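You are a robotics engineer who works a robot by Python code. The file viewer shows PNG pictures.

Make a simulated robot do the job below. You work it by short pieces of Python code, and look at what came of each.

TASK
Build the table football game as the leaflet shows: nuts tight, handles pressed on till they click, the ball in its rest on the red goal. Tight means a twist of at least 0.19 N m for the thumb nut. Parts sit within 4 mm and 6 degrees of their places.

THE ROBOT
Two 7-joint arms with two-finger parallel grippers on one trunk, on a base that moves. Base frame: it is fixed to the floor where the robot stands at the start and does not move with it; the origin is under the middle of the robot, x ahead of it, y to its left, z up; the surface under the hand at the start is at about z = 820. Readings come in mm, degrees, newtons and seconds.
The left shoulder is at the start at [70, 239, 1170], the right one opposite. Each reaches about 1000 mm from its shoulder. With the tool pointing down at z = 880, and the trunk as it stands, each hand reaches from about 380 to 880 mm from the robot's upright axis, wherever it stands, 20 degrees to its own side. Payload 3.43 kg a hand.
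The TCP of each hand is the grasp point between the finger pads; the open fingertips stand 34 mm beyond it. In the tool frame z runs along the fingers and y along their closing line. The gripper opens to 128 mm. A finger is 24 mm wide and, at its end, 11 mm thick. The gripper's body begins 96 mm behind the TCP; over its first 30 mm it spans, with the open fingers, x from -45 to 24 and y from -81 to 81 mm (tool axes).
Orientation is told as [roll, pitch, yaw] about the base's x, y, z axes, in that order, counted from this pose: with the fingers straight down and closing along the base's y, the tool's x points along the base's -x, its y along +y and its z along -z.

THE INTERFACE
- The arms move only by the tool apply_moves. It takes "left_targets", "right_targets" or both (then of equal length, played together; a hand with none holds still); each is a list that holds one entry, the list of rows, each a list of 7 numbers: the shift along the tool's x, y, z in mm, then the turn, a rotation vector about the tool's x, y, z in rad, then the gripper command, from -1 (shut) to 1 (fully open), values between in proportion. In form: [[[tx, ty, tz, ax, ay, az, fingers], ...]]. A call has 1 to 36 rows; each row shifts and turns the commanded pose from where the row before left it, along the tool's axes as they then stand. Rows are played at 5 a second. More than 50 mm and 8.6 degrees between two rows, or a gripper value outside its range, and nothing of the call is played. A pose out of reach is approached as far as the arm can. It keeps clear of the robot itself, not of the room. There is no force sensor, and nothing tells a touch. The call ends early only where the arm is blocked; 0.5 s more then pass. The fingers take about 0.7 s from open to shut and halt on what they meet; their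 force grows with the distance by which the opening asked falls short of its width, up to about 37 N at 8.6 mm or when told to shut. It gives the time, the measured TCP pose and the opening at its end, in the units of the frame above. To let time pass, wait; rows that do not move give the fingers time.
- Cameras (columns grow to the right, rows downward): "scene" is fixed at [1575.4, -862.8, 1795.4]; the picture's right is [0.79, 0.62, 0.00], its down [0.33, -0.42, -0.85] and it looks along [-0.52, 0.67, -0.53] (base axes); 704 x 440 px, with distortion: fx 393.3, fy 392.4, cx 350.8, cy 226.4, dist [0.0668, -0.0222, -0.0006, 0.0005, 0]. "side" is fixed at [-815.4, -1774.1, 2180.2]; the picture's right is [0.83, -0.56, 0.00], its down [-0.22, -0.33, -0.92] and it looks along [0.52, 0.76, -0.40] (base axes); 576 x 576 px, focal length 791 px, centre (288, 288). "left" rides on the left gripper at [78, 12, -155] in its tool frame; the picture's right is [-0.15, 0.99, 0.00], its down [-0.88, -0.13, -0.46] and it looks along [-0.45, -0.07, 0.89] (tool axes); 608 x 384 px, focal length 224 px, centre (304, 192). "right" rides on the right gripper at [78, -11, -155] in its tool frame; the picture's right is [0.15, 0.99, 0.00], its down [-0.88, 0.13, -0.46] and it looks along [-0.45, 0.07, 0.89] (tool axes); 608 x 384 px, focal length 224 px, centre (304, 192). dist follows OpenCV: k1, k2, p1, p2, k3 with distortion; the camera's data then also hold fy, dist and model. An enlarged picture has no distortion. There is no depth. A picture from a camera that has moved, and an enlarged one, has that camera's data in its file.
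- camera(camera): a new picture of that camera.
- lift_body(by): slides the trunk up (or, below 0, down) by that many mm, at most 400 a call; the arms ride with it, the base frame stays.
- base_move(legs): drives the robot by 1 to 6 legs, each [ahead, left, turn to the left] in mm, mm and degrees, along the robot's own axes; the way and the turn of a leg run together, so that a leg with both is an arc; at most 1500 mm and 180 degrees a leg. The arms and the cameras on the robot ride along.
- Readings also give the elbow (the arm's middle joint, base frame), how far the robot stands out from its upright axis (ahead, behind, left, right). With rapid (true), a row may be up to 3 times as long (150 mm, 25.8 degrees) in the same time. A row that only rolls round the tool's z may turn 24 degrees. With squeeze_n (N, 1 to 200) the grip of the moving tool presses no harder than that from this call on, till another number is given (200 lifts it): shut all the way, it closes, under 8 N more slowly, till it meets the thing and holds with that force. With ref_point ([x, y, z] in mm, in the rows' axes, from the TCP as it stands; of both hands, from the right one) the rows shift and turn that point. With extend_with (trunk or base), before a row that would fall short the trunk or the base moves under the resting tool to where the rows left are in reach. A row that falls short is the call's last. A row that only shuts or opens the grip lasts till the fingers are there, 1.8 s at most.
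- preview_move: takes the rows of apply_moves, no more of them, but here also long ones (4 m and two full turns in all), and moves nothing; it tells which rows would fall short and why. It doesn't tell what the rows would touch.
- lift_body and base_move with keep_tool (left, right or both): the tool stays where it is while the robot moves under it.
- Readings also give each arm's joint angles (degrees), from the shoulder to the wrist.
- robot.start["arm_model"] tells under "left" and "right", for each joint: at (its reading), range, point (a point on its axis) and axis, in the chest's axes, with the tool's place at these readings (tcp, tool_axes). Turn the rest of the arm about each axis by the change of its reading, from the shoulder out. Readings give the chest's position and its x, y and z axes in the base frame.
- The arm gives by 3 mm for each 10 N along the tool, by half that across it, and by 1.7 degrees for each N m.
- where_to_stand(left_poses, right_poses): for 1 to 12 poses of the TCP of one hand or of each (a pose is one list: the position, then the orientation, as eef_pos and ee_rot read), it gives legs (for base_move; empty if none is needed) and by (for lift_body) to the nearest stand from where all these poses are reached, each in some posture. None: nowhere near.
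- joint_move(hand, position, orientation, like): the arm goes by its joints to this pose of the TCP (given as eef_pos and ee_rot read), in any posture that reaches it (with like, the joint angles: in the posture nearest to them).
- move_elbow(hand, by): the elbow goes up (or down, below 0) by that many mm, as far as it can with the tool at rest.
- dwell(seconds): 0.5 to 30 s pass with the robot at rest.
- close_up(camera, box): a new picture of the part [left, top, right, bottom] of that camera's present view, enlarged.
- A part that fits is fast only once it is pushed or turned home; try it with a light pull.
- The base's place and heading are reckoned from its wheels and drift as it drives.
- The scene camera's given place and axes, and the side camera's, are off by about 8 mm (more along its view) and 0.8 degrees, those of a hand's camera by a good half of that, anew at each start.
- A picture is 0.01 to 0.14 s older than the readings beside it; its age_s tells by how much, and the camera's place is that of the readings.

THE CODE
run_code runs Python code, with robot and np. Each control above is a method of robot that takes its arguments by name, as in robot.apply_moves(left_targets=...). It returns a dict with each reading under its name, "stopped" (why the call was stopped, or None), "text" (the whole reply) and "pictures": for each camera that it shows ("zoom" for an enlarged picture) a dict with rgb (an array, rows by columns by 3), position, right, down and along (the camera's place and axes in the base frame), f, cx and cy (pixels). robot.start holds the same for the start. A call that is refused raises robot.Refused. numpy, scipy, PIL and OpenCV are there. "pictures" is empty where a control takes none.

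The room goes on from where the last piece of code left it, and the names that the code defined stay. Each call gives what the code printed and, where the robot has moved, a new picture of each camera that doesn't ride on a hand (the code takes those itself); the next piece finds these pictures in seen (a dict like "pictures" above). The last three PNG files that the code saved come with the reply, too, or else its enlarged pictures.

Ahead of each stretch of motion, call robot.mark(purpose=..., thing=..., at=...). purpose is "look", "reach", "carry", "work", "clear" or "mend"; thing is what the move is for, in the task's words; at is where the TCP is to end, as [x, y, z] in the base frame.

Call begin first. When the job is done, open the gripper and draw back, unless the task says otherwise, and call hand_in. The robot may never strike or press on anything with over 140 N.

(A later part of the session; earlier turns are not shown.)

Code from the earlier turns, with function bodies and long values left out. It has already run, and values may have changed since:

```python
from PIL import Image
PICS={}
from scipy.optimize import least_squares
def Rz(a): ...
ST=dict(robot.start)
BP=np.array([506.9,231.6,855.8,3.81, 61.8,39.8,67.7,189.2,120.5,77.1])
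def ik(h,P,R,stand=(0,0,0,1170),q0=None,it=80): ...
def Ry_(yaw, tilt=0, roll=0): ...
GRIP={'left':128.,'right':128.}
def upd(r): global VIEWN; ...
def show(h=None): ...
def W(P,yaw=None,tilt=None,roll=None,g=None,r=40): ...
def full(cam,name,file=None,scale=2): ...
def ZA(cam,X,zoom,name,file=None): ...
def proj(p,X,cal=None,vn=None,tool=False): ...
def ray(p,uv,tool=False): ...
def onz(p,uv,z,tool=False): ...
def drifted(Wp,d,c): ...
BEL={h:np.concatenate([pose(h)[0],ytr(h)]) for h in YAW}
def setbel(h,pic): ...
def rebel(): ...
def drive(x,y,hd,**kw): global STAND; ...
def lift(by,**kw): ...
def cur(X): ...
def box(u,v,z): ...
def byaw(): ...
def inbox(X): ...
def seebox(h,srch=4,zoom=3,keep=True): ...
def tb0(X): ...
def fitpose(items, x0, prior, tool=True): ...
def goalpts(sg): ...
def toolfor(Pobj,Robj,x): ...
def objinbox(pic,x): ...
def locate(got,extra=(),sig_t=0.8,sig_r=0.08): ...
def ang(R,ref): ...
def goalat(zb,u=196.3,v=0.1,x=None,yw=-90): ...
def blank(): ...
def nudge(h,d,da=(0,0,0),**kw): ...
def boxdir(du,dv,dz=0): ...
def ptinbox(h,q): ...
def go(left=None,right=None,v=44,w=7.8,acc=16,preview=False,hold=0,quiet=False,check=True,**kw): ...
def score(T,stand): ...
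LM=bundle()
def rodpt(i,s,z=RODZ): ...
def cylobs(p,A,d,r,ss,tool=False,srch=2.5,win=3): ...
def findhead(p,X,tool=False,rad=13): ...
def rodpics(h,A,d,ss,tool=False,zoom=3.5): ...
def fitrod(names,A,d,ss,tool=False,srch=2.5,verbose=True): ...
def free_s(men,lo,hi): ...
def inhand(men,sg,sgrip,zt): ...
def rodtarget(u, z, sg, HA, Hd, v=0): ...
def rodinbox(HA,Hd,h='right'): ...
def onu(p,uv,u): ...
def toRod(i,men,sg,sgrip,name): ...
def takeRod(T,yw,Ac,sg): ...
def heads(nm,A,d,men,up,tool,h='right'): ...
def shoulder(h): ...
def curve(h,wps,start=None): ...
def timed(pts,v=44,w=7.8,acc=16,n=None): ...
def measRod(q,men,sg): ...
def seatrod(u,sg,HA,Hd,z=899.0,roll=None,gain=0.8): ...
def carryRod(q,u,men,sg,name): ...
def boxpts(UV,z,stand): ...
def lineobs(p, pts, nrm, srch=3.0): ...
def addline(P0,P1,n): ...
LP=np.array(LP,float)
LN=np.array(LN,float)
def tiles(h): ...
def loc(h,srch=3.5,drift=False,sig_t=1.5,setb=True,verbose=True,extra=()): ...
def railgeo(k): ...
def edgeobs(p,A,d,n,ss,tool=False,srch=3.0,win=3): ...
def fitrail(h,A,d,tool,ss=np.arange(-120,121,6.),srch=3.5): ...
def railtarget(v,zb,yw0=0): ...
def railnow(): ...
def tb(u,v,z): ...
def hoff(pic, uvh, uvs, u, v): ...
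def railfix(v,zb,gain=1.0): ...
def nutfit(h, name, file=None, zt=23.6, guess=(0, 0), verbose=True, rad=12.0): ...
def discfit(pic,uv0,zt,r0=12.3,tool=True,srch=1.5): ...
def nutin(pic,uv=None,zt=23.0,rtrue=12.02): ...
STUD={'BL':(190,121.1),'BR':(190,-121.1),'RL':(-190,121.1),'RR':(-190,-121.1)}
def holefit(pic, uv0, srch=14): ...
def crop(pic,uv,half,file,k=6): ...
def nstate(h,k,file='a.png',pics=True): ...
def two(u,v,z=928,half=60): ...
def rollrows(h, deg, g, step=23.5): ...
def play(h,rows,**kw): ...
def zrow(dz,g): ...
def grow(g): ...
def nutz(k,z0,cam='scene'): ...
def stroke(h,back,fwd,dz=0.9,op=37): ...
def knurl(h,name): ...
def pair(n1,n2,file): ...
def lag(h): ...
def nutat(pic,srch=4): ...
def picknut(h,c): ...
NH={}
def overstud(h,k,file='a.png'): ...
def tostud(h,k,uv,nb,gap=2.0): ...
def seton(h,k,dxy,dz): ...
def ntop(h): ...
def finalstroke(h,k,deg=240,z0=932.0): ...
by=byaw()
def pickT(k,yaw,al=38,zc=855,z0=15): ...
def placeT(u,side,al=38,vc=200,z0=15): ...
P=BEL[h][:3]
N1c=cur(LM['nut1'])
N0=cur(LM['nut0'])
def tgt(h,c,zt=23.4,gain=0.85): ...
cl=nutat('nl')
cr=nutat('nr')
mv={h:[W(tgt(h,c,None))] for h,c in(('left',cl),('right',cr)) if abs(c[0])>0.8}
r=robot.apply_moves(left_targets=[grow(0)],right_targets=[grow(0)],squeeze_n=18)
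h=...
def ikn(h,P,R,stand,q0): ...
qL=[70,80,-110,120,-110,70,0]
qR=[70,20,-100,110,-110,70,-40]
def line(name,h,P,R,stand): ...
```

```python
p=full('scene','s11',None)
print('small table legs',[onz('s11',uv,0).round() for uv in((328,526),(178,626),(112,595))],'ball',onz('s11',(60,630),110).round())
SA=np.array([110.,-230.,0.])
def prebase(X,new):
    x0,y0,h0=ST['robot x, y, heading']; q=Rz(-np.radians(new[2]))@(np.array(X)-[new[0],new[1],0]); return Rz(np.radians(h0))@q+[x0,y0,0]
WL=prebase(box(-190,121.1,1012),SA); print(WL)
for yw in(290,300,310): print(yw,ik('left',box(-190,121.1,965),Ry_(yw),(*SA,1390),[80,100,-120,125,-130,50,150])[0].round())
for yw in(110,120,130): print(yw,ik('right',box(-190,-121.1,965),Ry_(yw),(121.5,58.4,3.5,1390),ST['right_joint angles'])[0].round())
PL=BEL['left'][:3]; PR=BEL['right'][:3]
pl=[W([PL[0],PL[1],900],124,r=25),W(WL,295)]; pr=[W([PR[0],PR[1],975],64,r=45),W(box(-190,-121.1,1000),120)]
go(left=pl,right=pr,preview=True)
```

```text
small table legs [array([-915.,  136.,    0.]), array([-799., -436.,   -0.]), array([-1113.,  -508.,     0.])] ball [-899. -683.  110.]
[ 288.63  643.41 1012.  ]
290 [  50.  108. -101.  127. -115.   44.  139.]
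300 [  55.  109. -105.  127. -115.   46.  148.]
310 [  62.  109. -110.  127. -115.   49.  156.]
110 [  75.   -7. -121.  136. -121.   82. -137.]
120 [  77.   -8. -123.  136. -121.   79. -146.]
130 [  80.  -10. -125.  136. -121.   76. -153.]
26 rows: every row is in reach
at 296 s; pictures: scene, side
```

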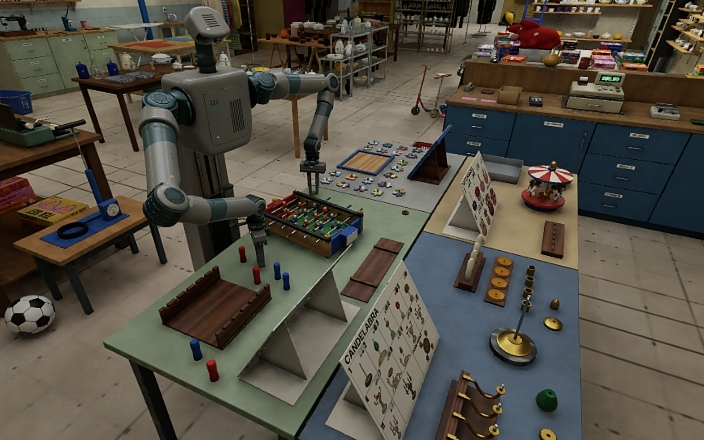

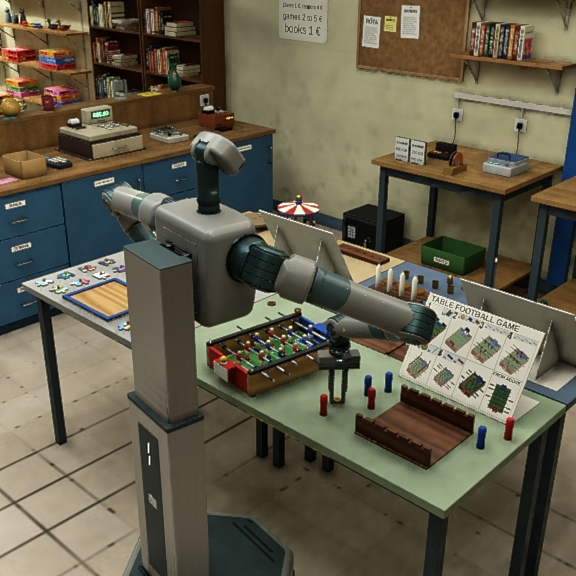

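```python
robot.mark(purpose='carry',thing='thumb nut',at=[float(x) for x in box(-190,-121.1,960)])
pl=[W([PL[0],PL[1],900],124,r=25),W(WL,303)]; pr=[W([PR[0],PR[1],980],64,r=45),W(box(-190,-121.1,1000),125)]
go(left=pl,right=pr)
nb=overstud('right','RR')
```

```text
left n 27 err [-0.83 -0.81  0.5 ] [ 0.1  0.1 -0.2]
left [ 287.8  642.6 1012.5] [303.1   0.1  -0.2] w 25.1 q [80.0, 116.2, -112.5, 131.5, -108.6, 63.9, 138.4]
t 302.1 stopped None base [121.5, 58.4, 3.5] chest z 1392.7
right n 27 err [0.07 0.13 0.4 ] [-0.3 -0.   0.4]
right [ 327.5  102.1 1000.4] [124.7  -0.    0.4] w 25.1 q [73.3, -4.0, -113.0, 139.2, -117.0, 88.9, -154.4]
t 302.1 stopped None base [121.5, 58.4, 3.5] chest z 1392.7
right loc n 115 inl 114 fix [-1.25  0.41  1.15 -0.04  0.    0.03] sd [0.13 0.18 0.17] drift [-1.91 -0.23 -0.15] actual-cmd [-0.97  0.83  1.02 -0.25 -0.01  0.46]
held [ 0.09 -0.11 22.43] nut bottom in box [-191.03 -120.4   962.89] stud predicted px [605. 309.]
at 302 s; pictures: scene, side, a.png
```

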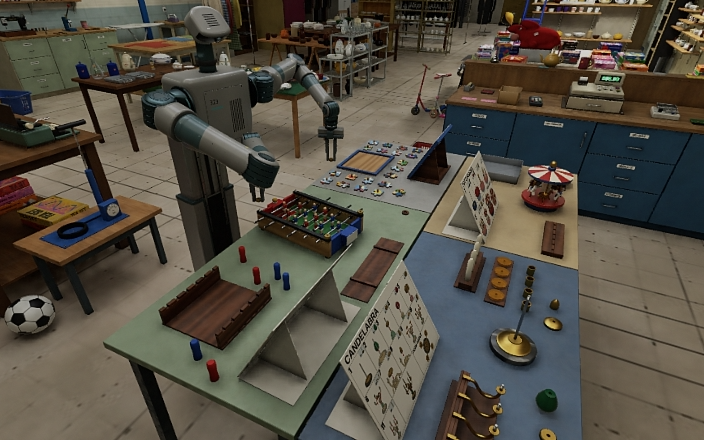

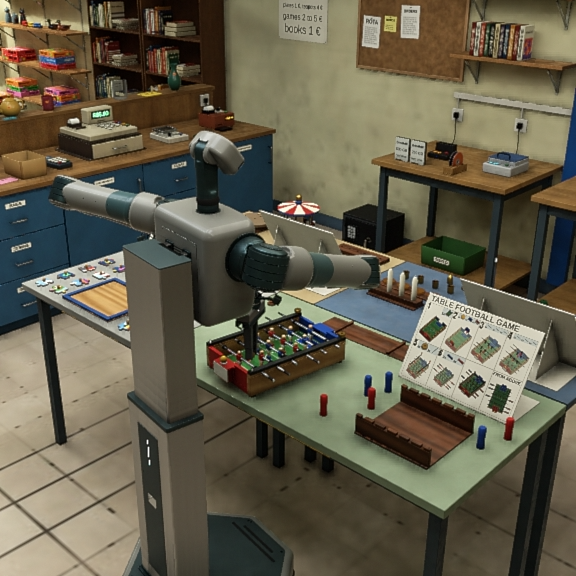

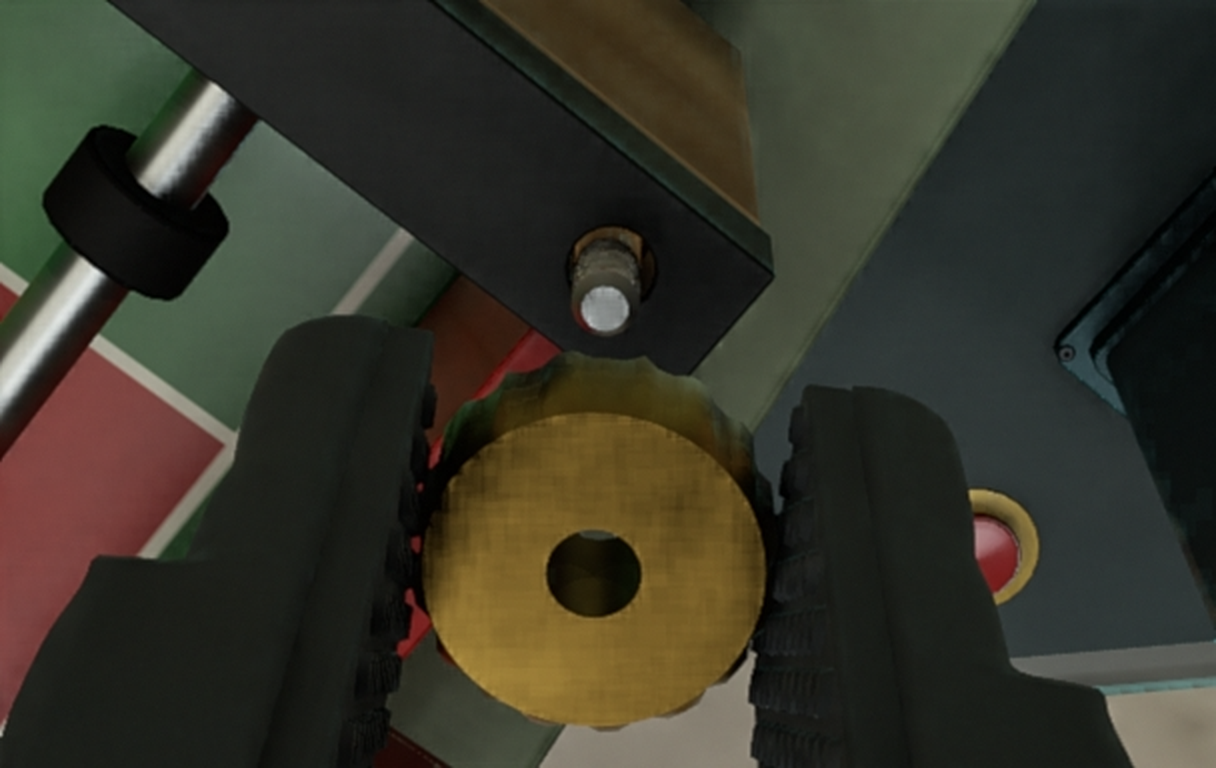

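```python
e=tostud('right','RR',(604.5,309),nb)
```

```text
stud in box [-189.93 -121.09  925.8 ] d [  1.14  -0.62 -37.09]
right loc n 100 inl 98 fix [-0.94  0.3   0.65 -0.05  0.04  0.06] sd [0.16 0.15 0.21] drift [-1.91 -0.23 -0.15] actual-cmd [-0.84  1.07  1.23 -0.25 -0.02  0.45]
held [ 0.14 -0.13 22.33] nut bottom - stud top (box axes) [0.19 0.2  2.31]
sc_n origin [638 381] axis z916/926/936/946 [[323.0, 484.0], [309.0, 369.0], [296.0, 253.0], [282.0, 136.0]]
sd_n origin [512 521] axis z916/926/936/946 [[904.0, 565.0], [902.0, 400.0], [900.0, 235.0], [897.0, 69.0]]
at 304 s; pictures: scene, side, a.png, b.png
```

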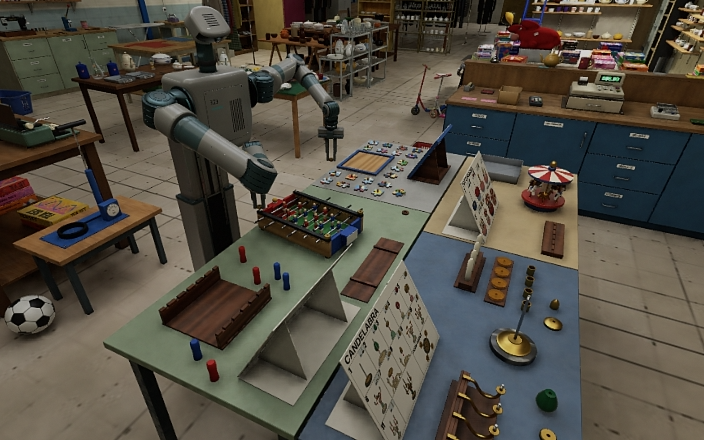

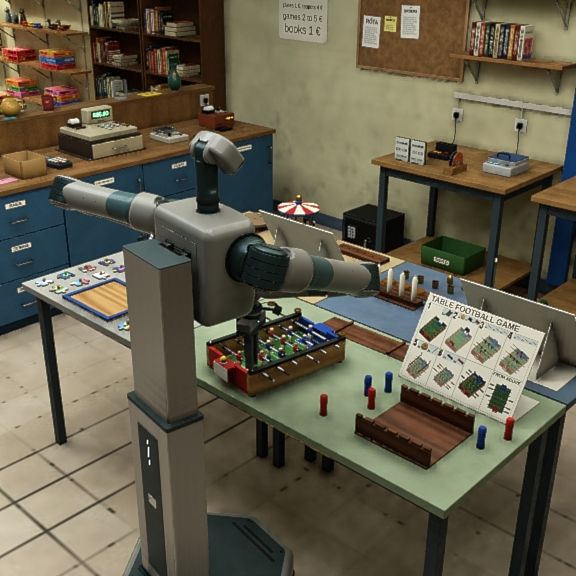

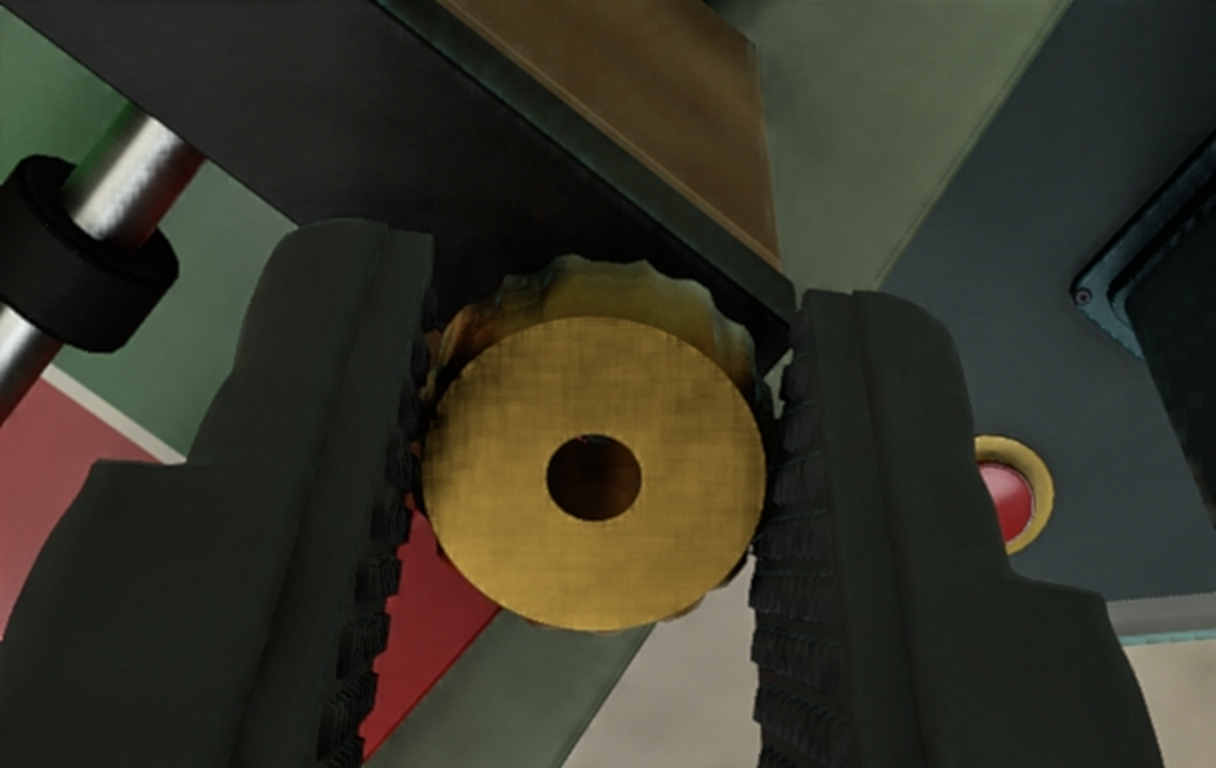

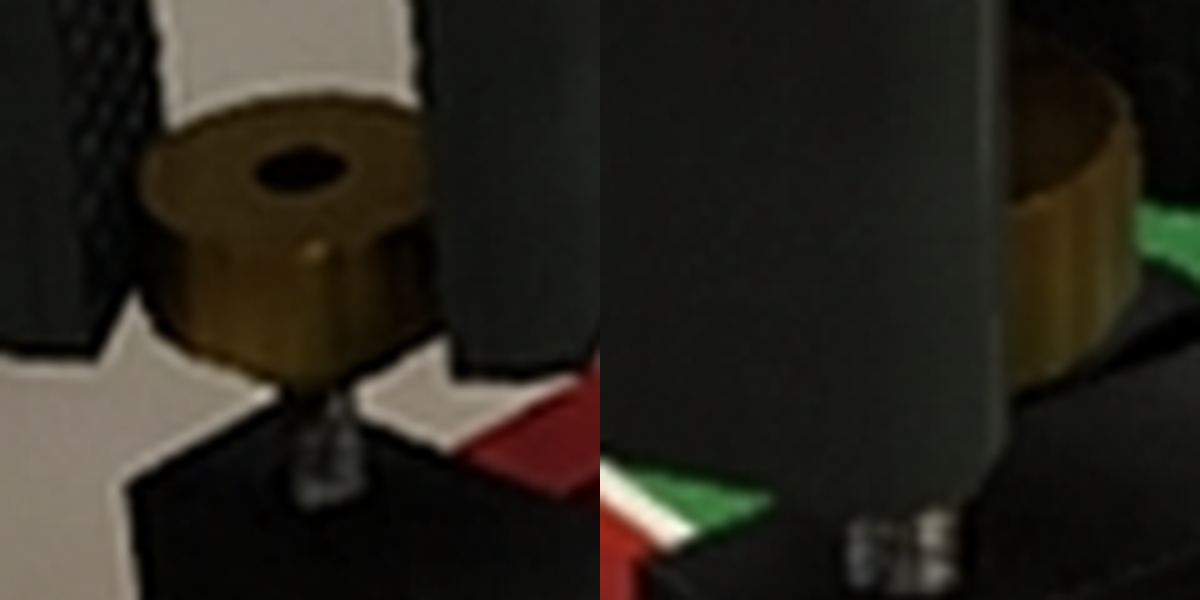

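```python
top=seton('right','RR',(-0.6,-0.15),7.7); two(*STUD['RR']); print(nutz('RR',936))
```

```text
right loc n 100 inl 98 fix [-1.02  0.28  0.92 -0.07  0.07  0.02] sd [0.15 0.15 0.21] drift [-1.91 -0.23 -0.15] actual-cmd [-0.56  0.69  2.09 -0.28 -0.09  0.18]
held [ 0.28 -0.13 22.55] nut top [-189.81 -121.46  936.75] vs stud [ 0.13 -0.37]
sc_n origin [639 384] axis z916/926/936/946 [[317.0, 440.0], [303.0, 323.0], [289.0, 205.0], [275.0, 87.0]]
sd_n origin [512 510] axis z916/926/936/946 [[904.0, 500.0], [902.0, 335.0], [900.0, 170.0], [897.0, 4.0]]
(935.71, 0.42)
at 305 s; pictures: scene, side, b.png
```

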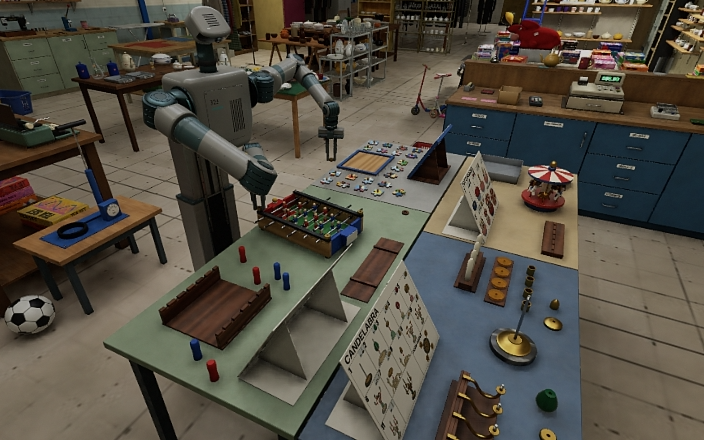

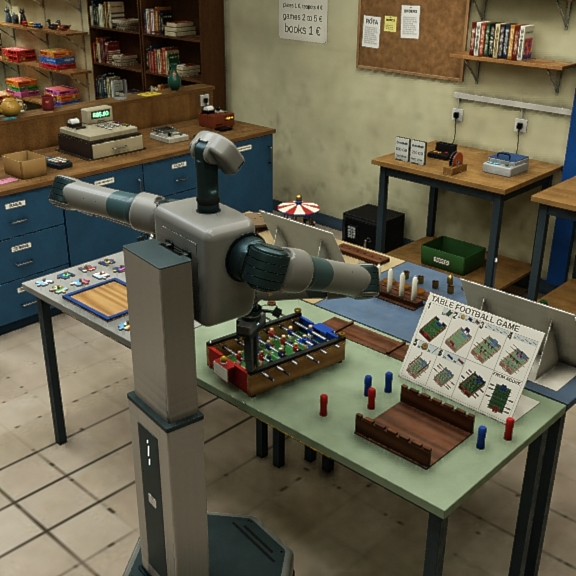

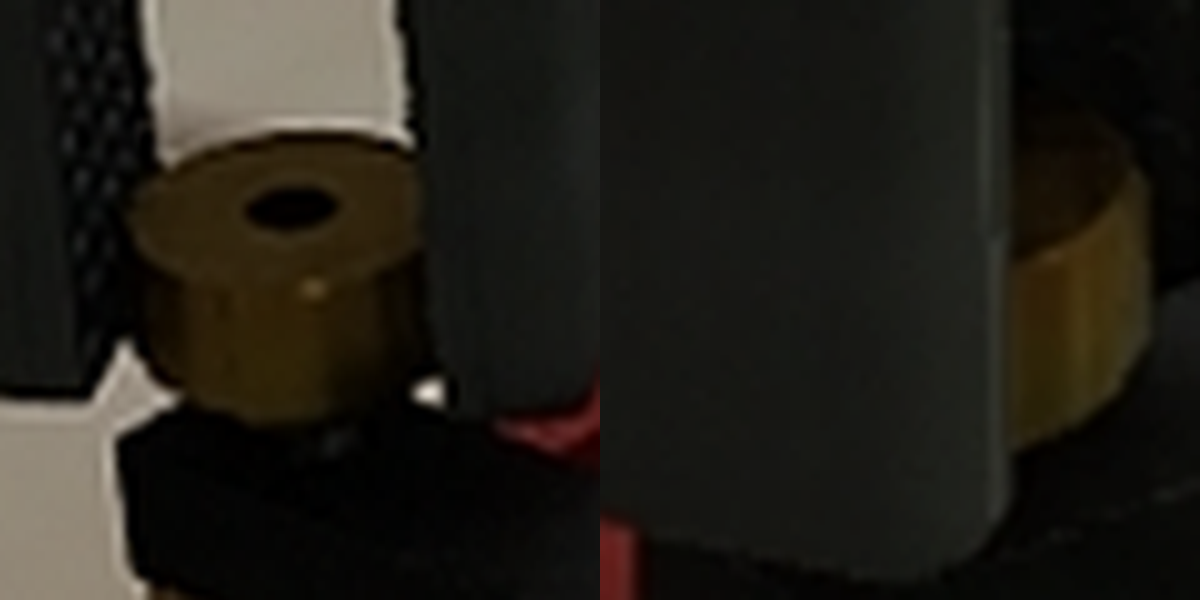

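```python
h='right'; k='RR'
rows=zrow(0.7,0)+rollrows(h,315,0); print(robot.preview_move(right_targets=[rows])['text'])
robot.mark(purpose='work',thing='thumb nut',at=[float(x) for x in box(-190,-121.1,954)])
play(h,rows); t,c2=ntop(h); print(t,c2,nutz(k,935.0),nutz(k,935.5,'side'),ST[h+'_joint angles'])
assert 934.3<t[2]<936.3
for i in range(3):
    dz=float(np.clip(0.9+(c2[2]-22.4),0,1.6))
    stroke(h,315,315,dz); t,c2=ntop(h); print(t,c2,nutz(k,t[2]-.8),nutz(k,t[2]-.3,'side'),ST[h+'_joint angles'])
two(*STUD[k])
```

```text
every row is in reach
[-190.28 -120.83  934.96] [-0.32 -0.14 23.23] (934.86, 0.66) (938.16, -3.55) [52.8, 3.8, -104.4, 135.8, -128.0, 105.4, 145.0]
[-190.35 -120.89  934.02] [ 0.81 -0.17 22.26] (933.94, 0.61) (936.62, -7.58) [51.8, 4.2, -104.0, 136.0, -128.9, 106.1, 144.6]
[-190.23 -120.88  933.22] [ 0.4  -0.09 22.8 ] (933.07, 0.56) (935.24, -6.63) [52.8, 3.8, -104.7, 135.6, -128.0, 105.1, 144.9]
[-190.34 -120.88  932.09] [-0.13 -0.09 22.13] (932.14, 0.6) (934.37, -2.6) [51.9, 4.1, -104.3, 135.5, -128.7, 105.9, 144.4]
sc_n origin [639 384] axis z916/926/936/946 [[317.0, 440.0], [303.0, 323.0], [289.0, 205.0], [275.0, 87.0]]
sd_n origin [512 510] axis z916/926/936/946 [[904.0, 500.0], [902.0, 335.0], [900.0, 170.0], [897.0, 4.0]]
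at 336 s; pictures: scene, side, b.png
```

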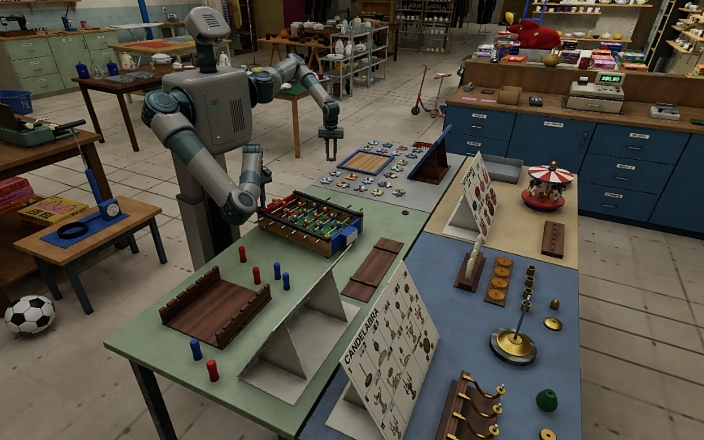

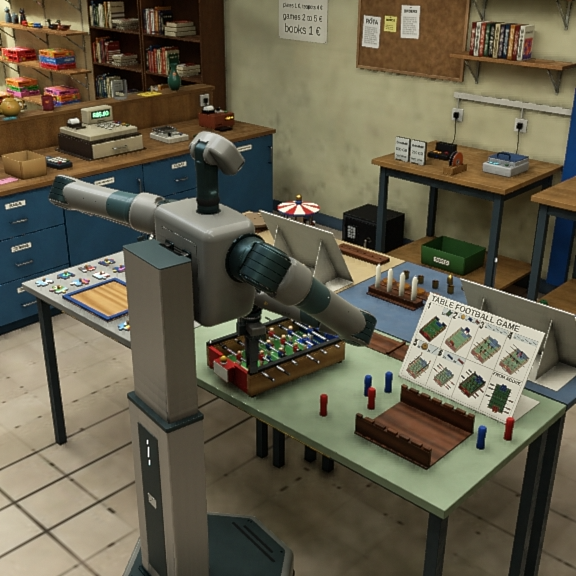

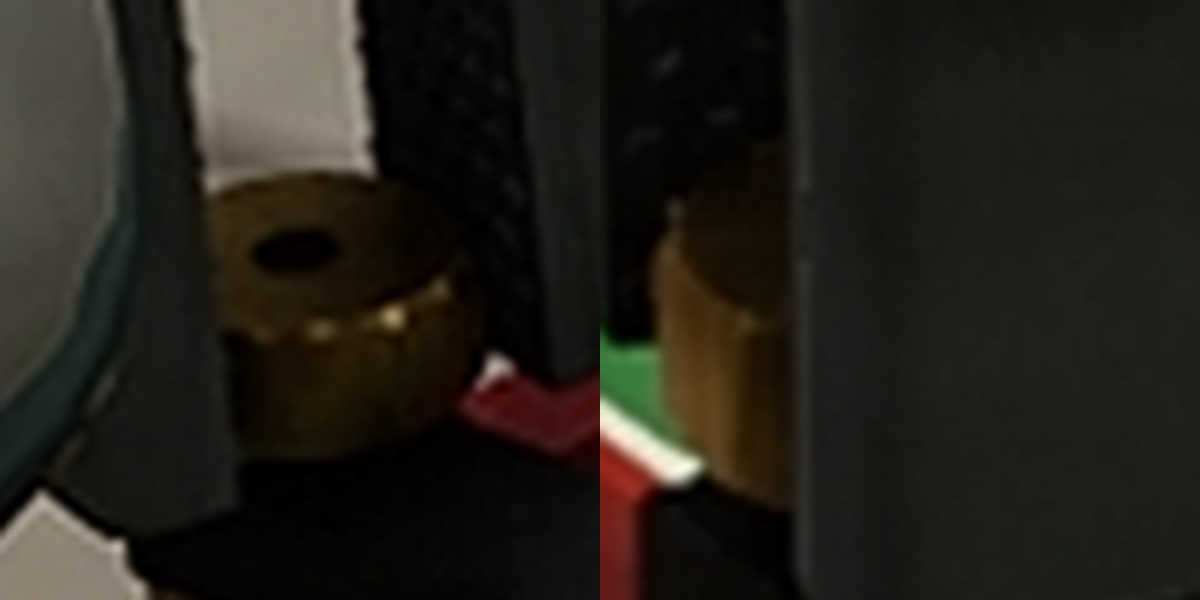

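```python
finalstroke('right','RR',250,931.6)
```

```text
([(-1.8, 2.7), (-2.3, 12.0)], array([-0.92, -0.15, 19.94])) ([(1.9, 5.9), (1.5, 8.6)], array([ 1.41, -0.07, 22.09])) lag 0.17 z (930.46, -1.28) (933.42, -3.31) (array([-190.34, -120.83,  931.77]), array([ 1.44, -0.08, 22.03]))
sc_n origin [639 384] axis z916/926/936/946 [[317.0, 440.0], [303.0, 323.0], [289.0, 205.0], [275.0, 87.0]]
sd_n origin [512 510] axis z916/926/936/946 [[904.0, 500.0], [902.0, 335.0], [900.0, 170.0], [897.0, 4.0]]
right [327.3  99.9 953.2] [-189.9   -0.2    0.3] w 24.7 q [55.4, 3.1, -107.1, 135.5, -127.2, 102.6, 146.7]
t 343.7 stopped None base [121.5, 58.4, 3.5] chest z 1389.1
at 344 s; pictures: scene, side, a.png, b.png
```

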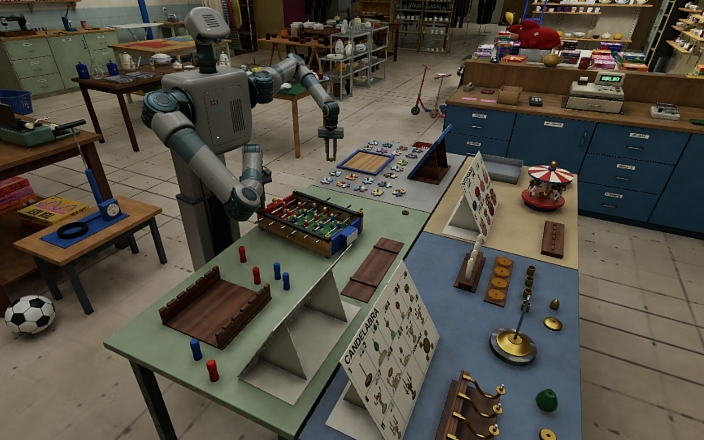

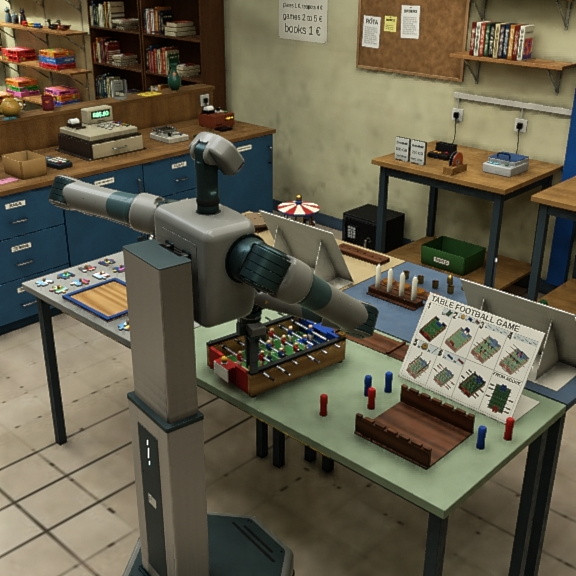

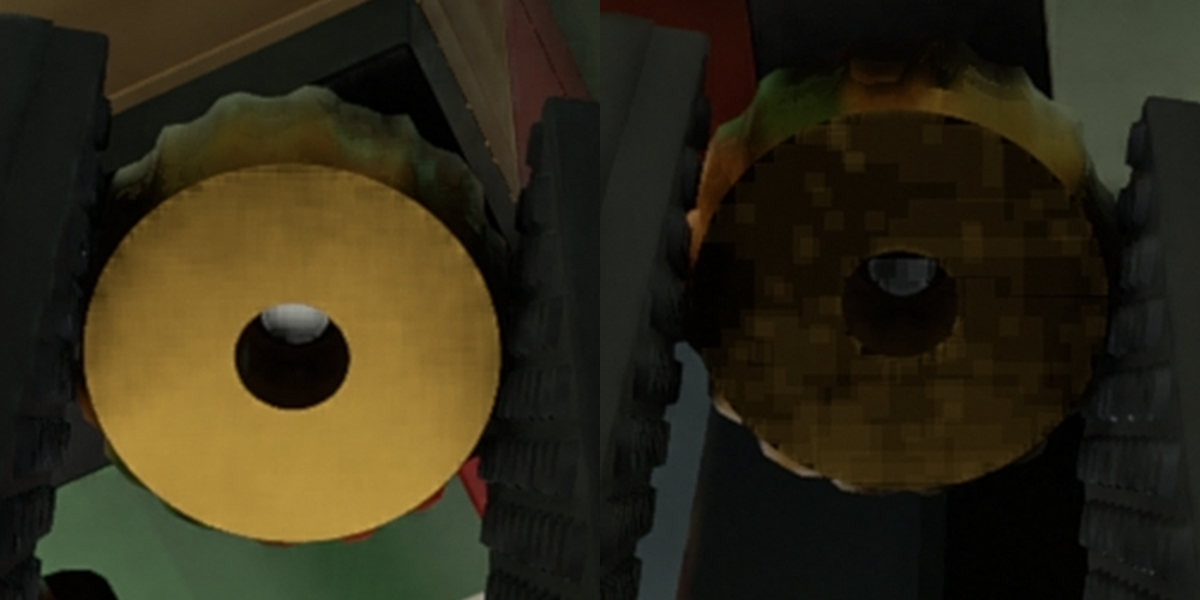

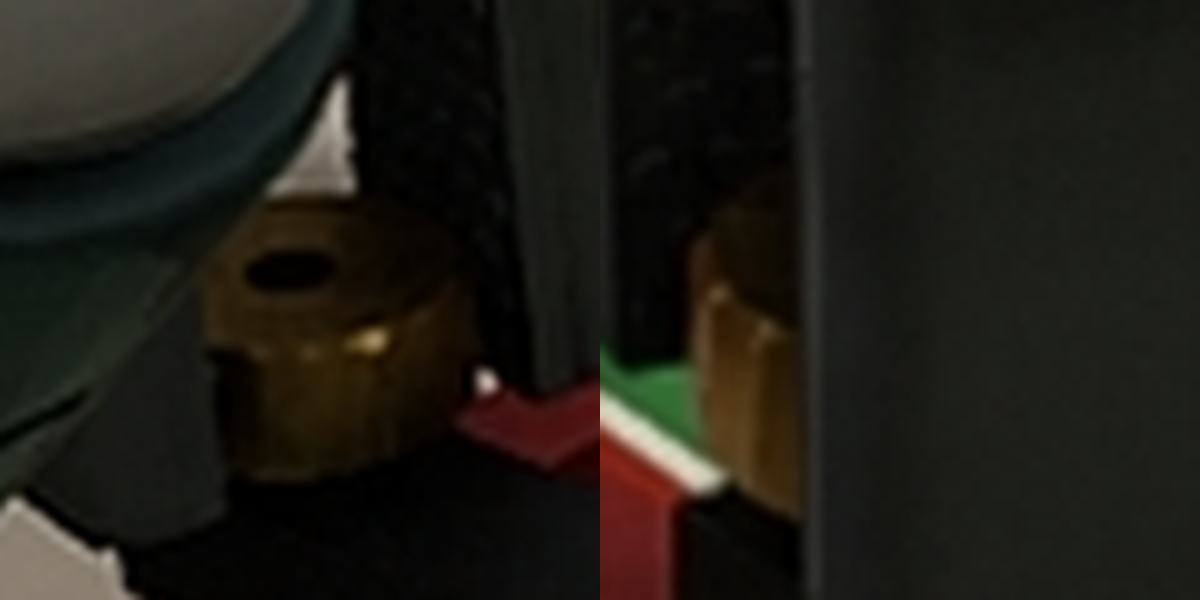

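```python
ZA('scene',tb(60,0,880),5,'bx1','a.png'); ZA('side',tb(-60,0,880),6,'bx2','b.png')
for n,f in(('bx1','a.png'),('bx2','b.png')):
    from PIL import ImageDraw
    im=Image.open(f); d=ImageDraw.Draw(im)
    for uv in proj(n,boxpts(LP,BP[2],None)): d.ellipse([uv[0]-1,uv[1]-1,uv[0]+1,uv[1]+1],fill=(255,0,255))
    for k,(u,v) in STUD.items():
        uv=proj(n,tb(u,v,931.9)); d.ellipse([uv[0]-2,uv[1]-2,uv[0]+2,uv[1]+2],fill=(0,255,255))
    im.save(f)
```

```text
at 344 s; pictures: a.png, b.png
```

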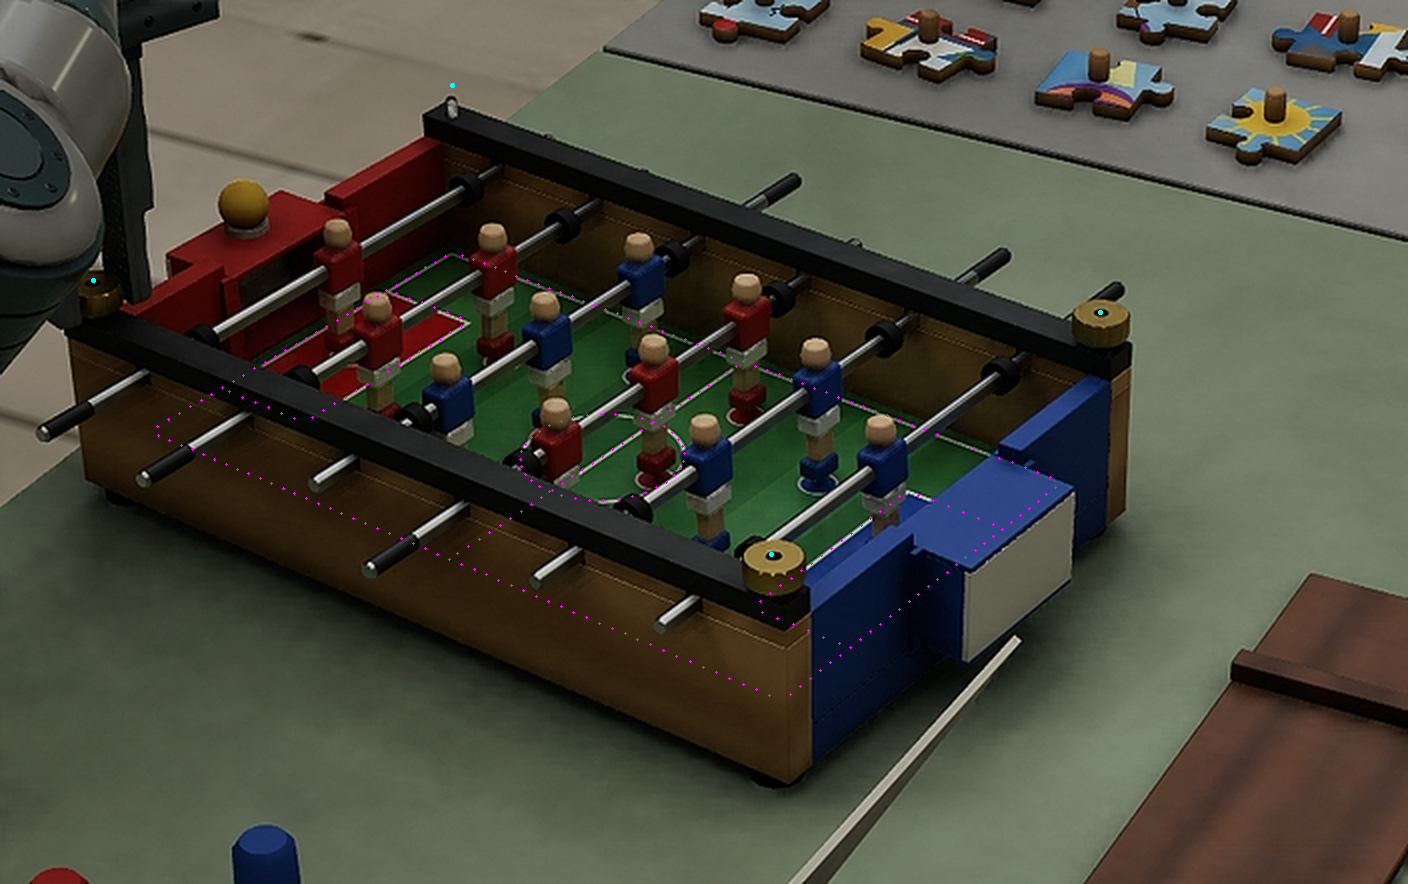

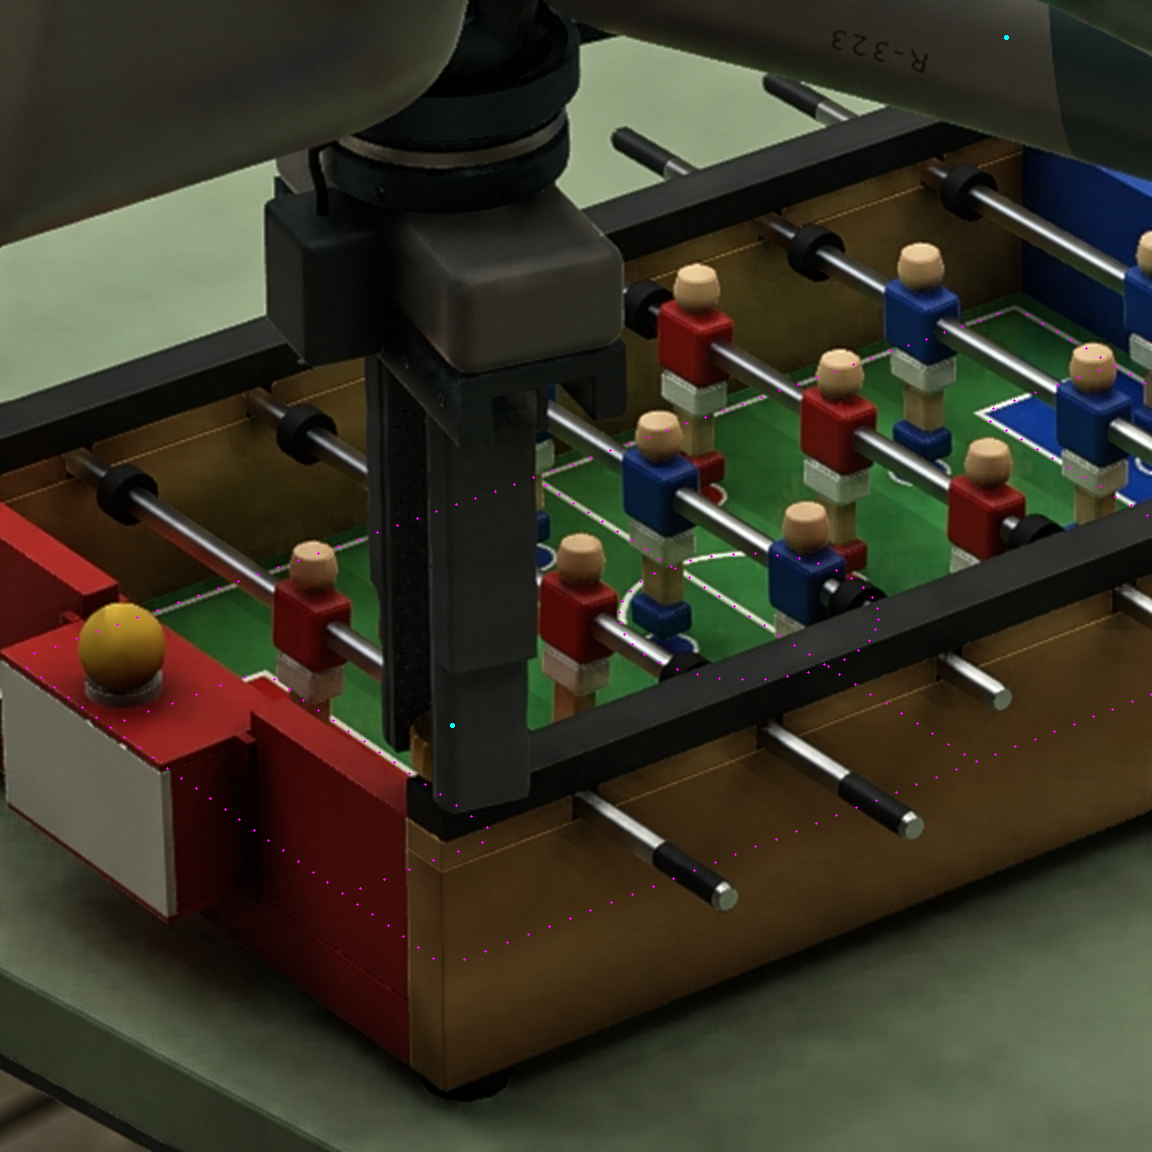

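```python
def fitbox(update=False,srch=4):
    names=[]
    for cam,X,zm in(('scene',tb(60,0,870),6),('scene',tb(-100,0,870),6),('side',tb(-60,0,870),6),('side',tb(80,0,870),6)):
        n='bx%d'%len(names); ZA(cam,X,zm,n); names.append(n)
    rows=[];y=[]
    for n in names:
        for i,t in lineobs(PICS[n],LP,LN,srch):
            rows.append([LN[i,0],LN[i,1],np.radians(1)*(LP[i,0]*LN[i,1]-LP[i,1]*LN[i,0])]); y.append(t)
    A=np.array(rows); y=np.array(y); s=least_squares(lambda x:(A@x-y)/0.25,np.zeros(3),loss='cauchy'); x=s.x
    print('box moved (u,v,deg)',x.round(2),'n',len(y),'inl',(abs(s.fun)<2).sum(),'rms',(s.fun[abs(s.fun)<2].std()*.25).round(2))
    if update:
        BP[:2]+=(Rz(np.radians(BP[3]))@np.array([x[0],x[1],0]))[:2]; BP[3]+=x[2]
    return x
fitbox()
h='right'; a=knurl(h,'k0')
play(h,[[0,0,0,0,0,float(np.radians(3)),-1]]*4); b=knurl(h,'k1'); print(a,b,lag(h)); pair('k0','k1','a.png'); show(h); fitbox()
```

```text
box moved (u,v,deg) [ 0.66 -0.66  0.28] n 218 inl 215 rms 0.13
([(2.0, 6.2), (1.3, 8.5)], array([ 1.45, -0.08, 22.01])) ([(-9.5, 6.9), (-9.3, 10.8)], array([ 2.18, -0.03, 22.25])) 0.38
right [328.2 100.7 953.3] [-201.6   -0.     0.4] w 24.9 q [52.4, 3.9, -104.6, 135.3, -128.1, 105.5, 156.2]
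t 344.9 stopped None base [121.5, 58.4, 3.5] chest z 1389.0
box moved (u,v,deg) [ 0.66 -0.66  0.28] n 220 inl 215 rms 0.14
at 345 s; pictures: scene, side, a.png
```

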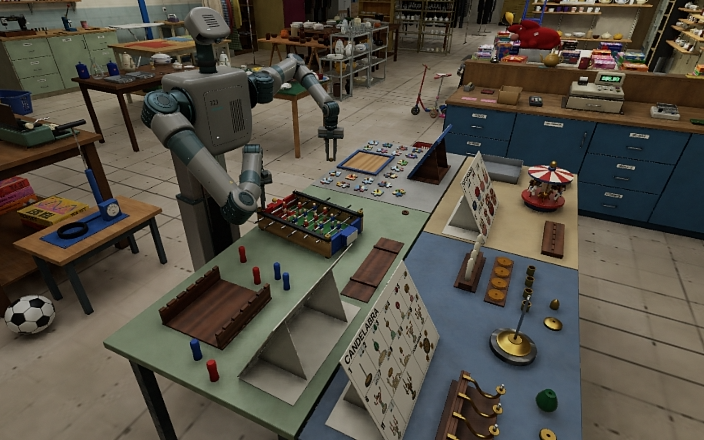

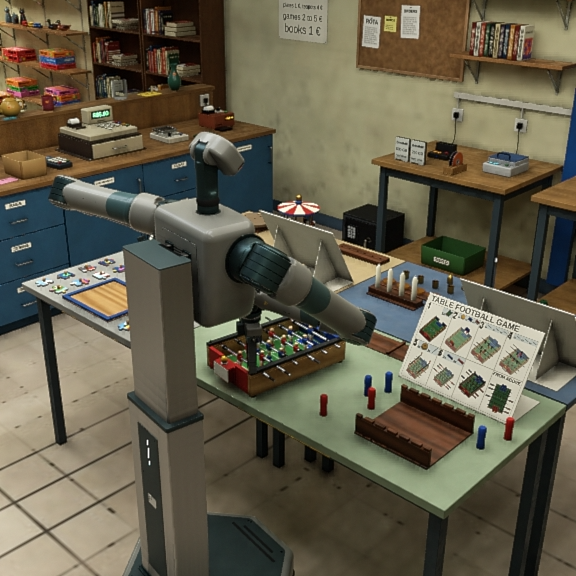

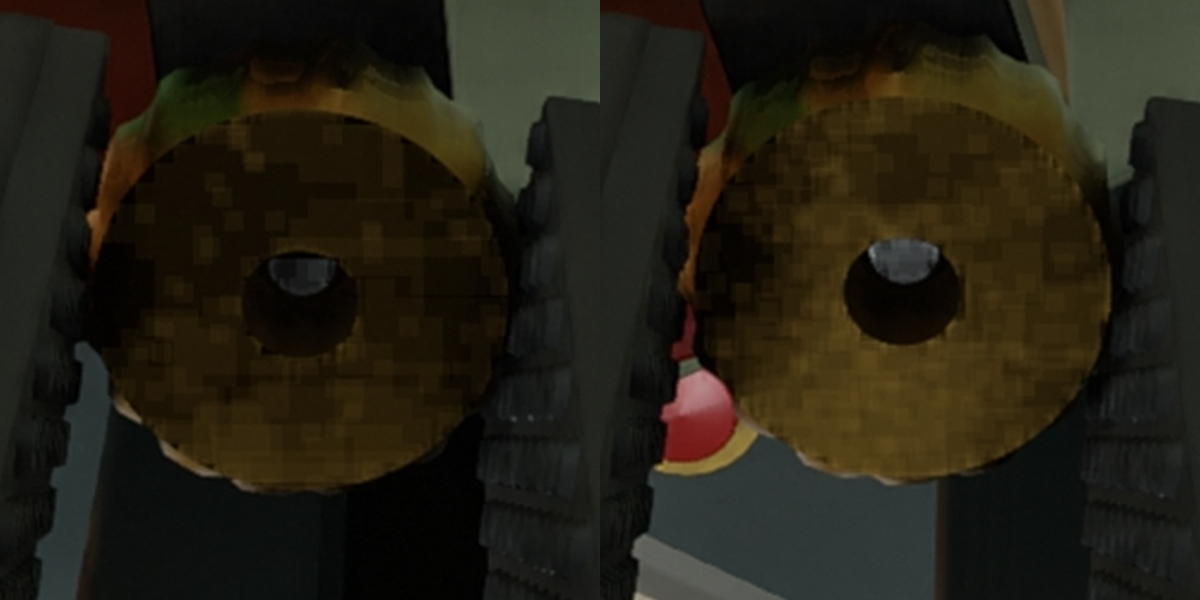

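```python
fitbox(update=True); fitbox()
AL=40; Z0=14; HC=29.8
def pickpose(X,yaw,al=AL):
    R=Ry_(yaw,al); return np.array([X[0],X[1],819.7+HC])-R[:,2]*Z0
h='right'; X=cur(LM['hR1']); yw=-25; Pp=pickpose(X,yw); Rp=Ry_(yw,AL); pre=Pp-Rp[:,2]*45+[0,0,12]; print(Pp,pre)
P=BEL[h][:3]
path=[W([P[0],P[1],1005],-198,0,0,r=25),W([420,-20,1010],-100,8,0,r=60),W(pre,yw,AL,0,g=50)]
go(right=path,preview=True)
stand=(121.5,58.4,3.5,1389)
for y2 in(-10,-25,-40): print(y2,ik(h,pickpose(X,y2),Ry_(y2,AL),stand,[52,20,-104,125,-128,105,-20])[0].round())
```

```text
box moved (u,v,deg) [ 0.66 -0.66  0.28] n 220 inl 215 rms 0.14
box moved (u,v,deg) [-0.03  0.    0.  ] n 221 inl 215 rms 0.14
[ 448.71 -105.11  860.22] [422.5  -92.88 906.7 ]
27 rows: every row is in reach
-10 [  62.   12. -146.  134. -163.  111.  -17.]
-25 [  62.   10. -146.  131. -157.  113.   -5.]
-40 [  65.    5. -145.  127. -141.  108.   10.]
at 345 s; pictures: scene, side, 951_zoom.png, 952_zoom.png, 953_zoom.png
```

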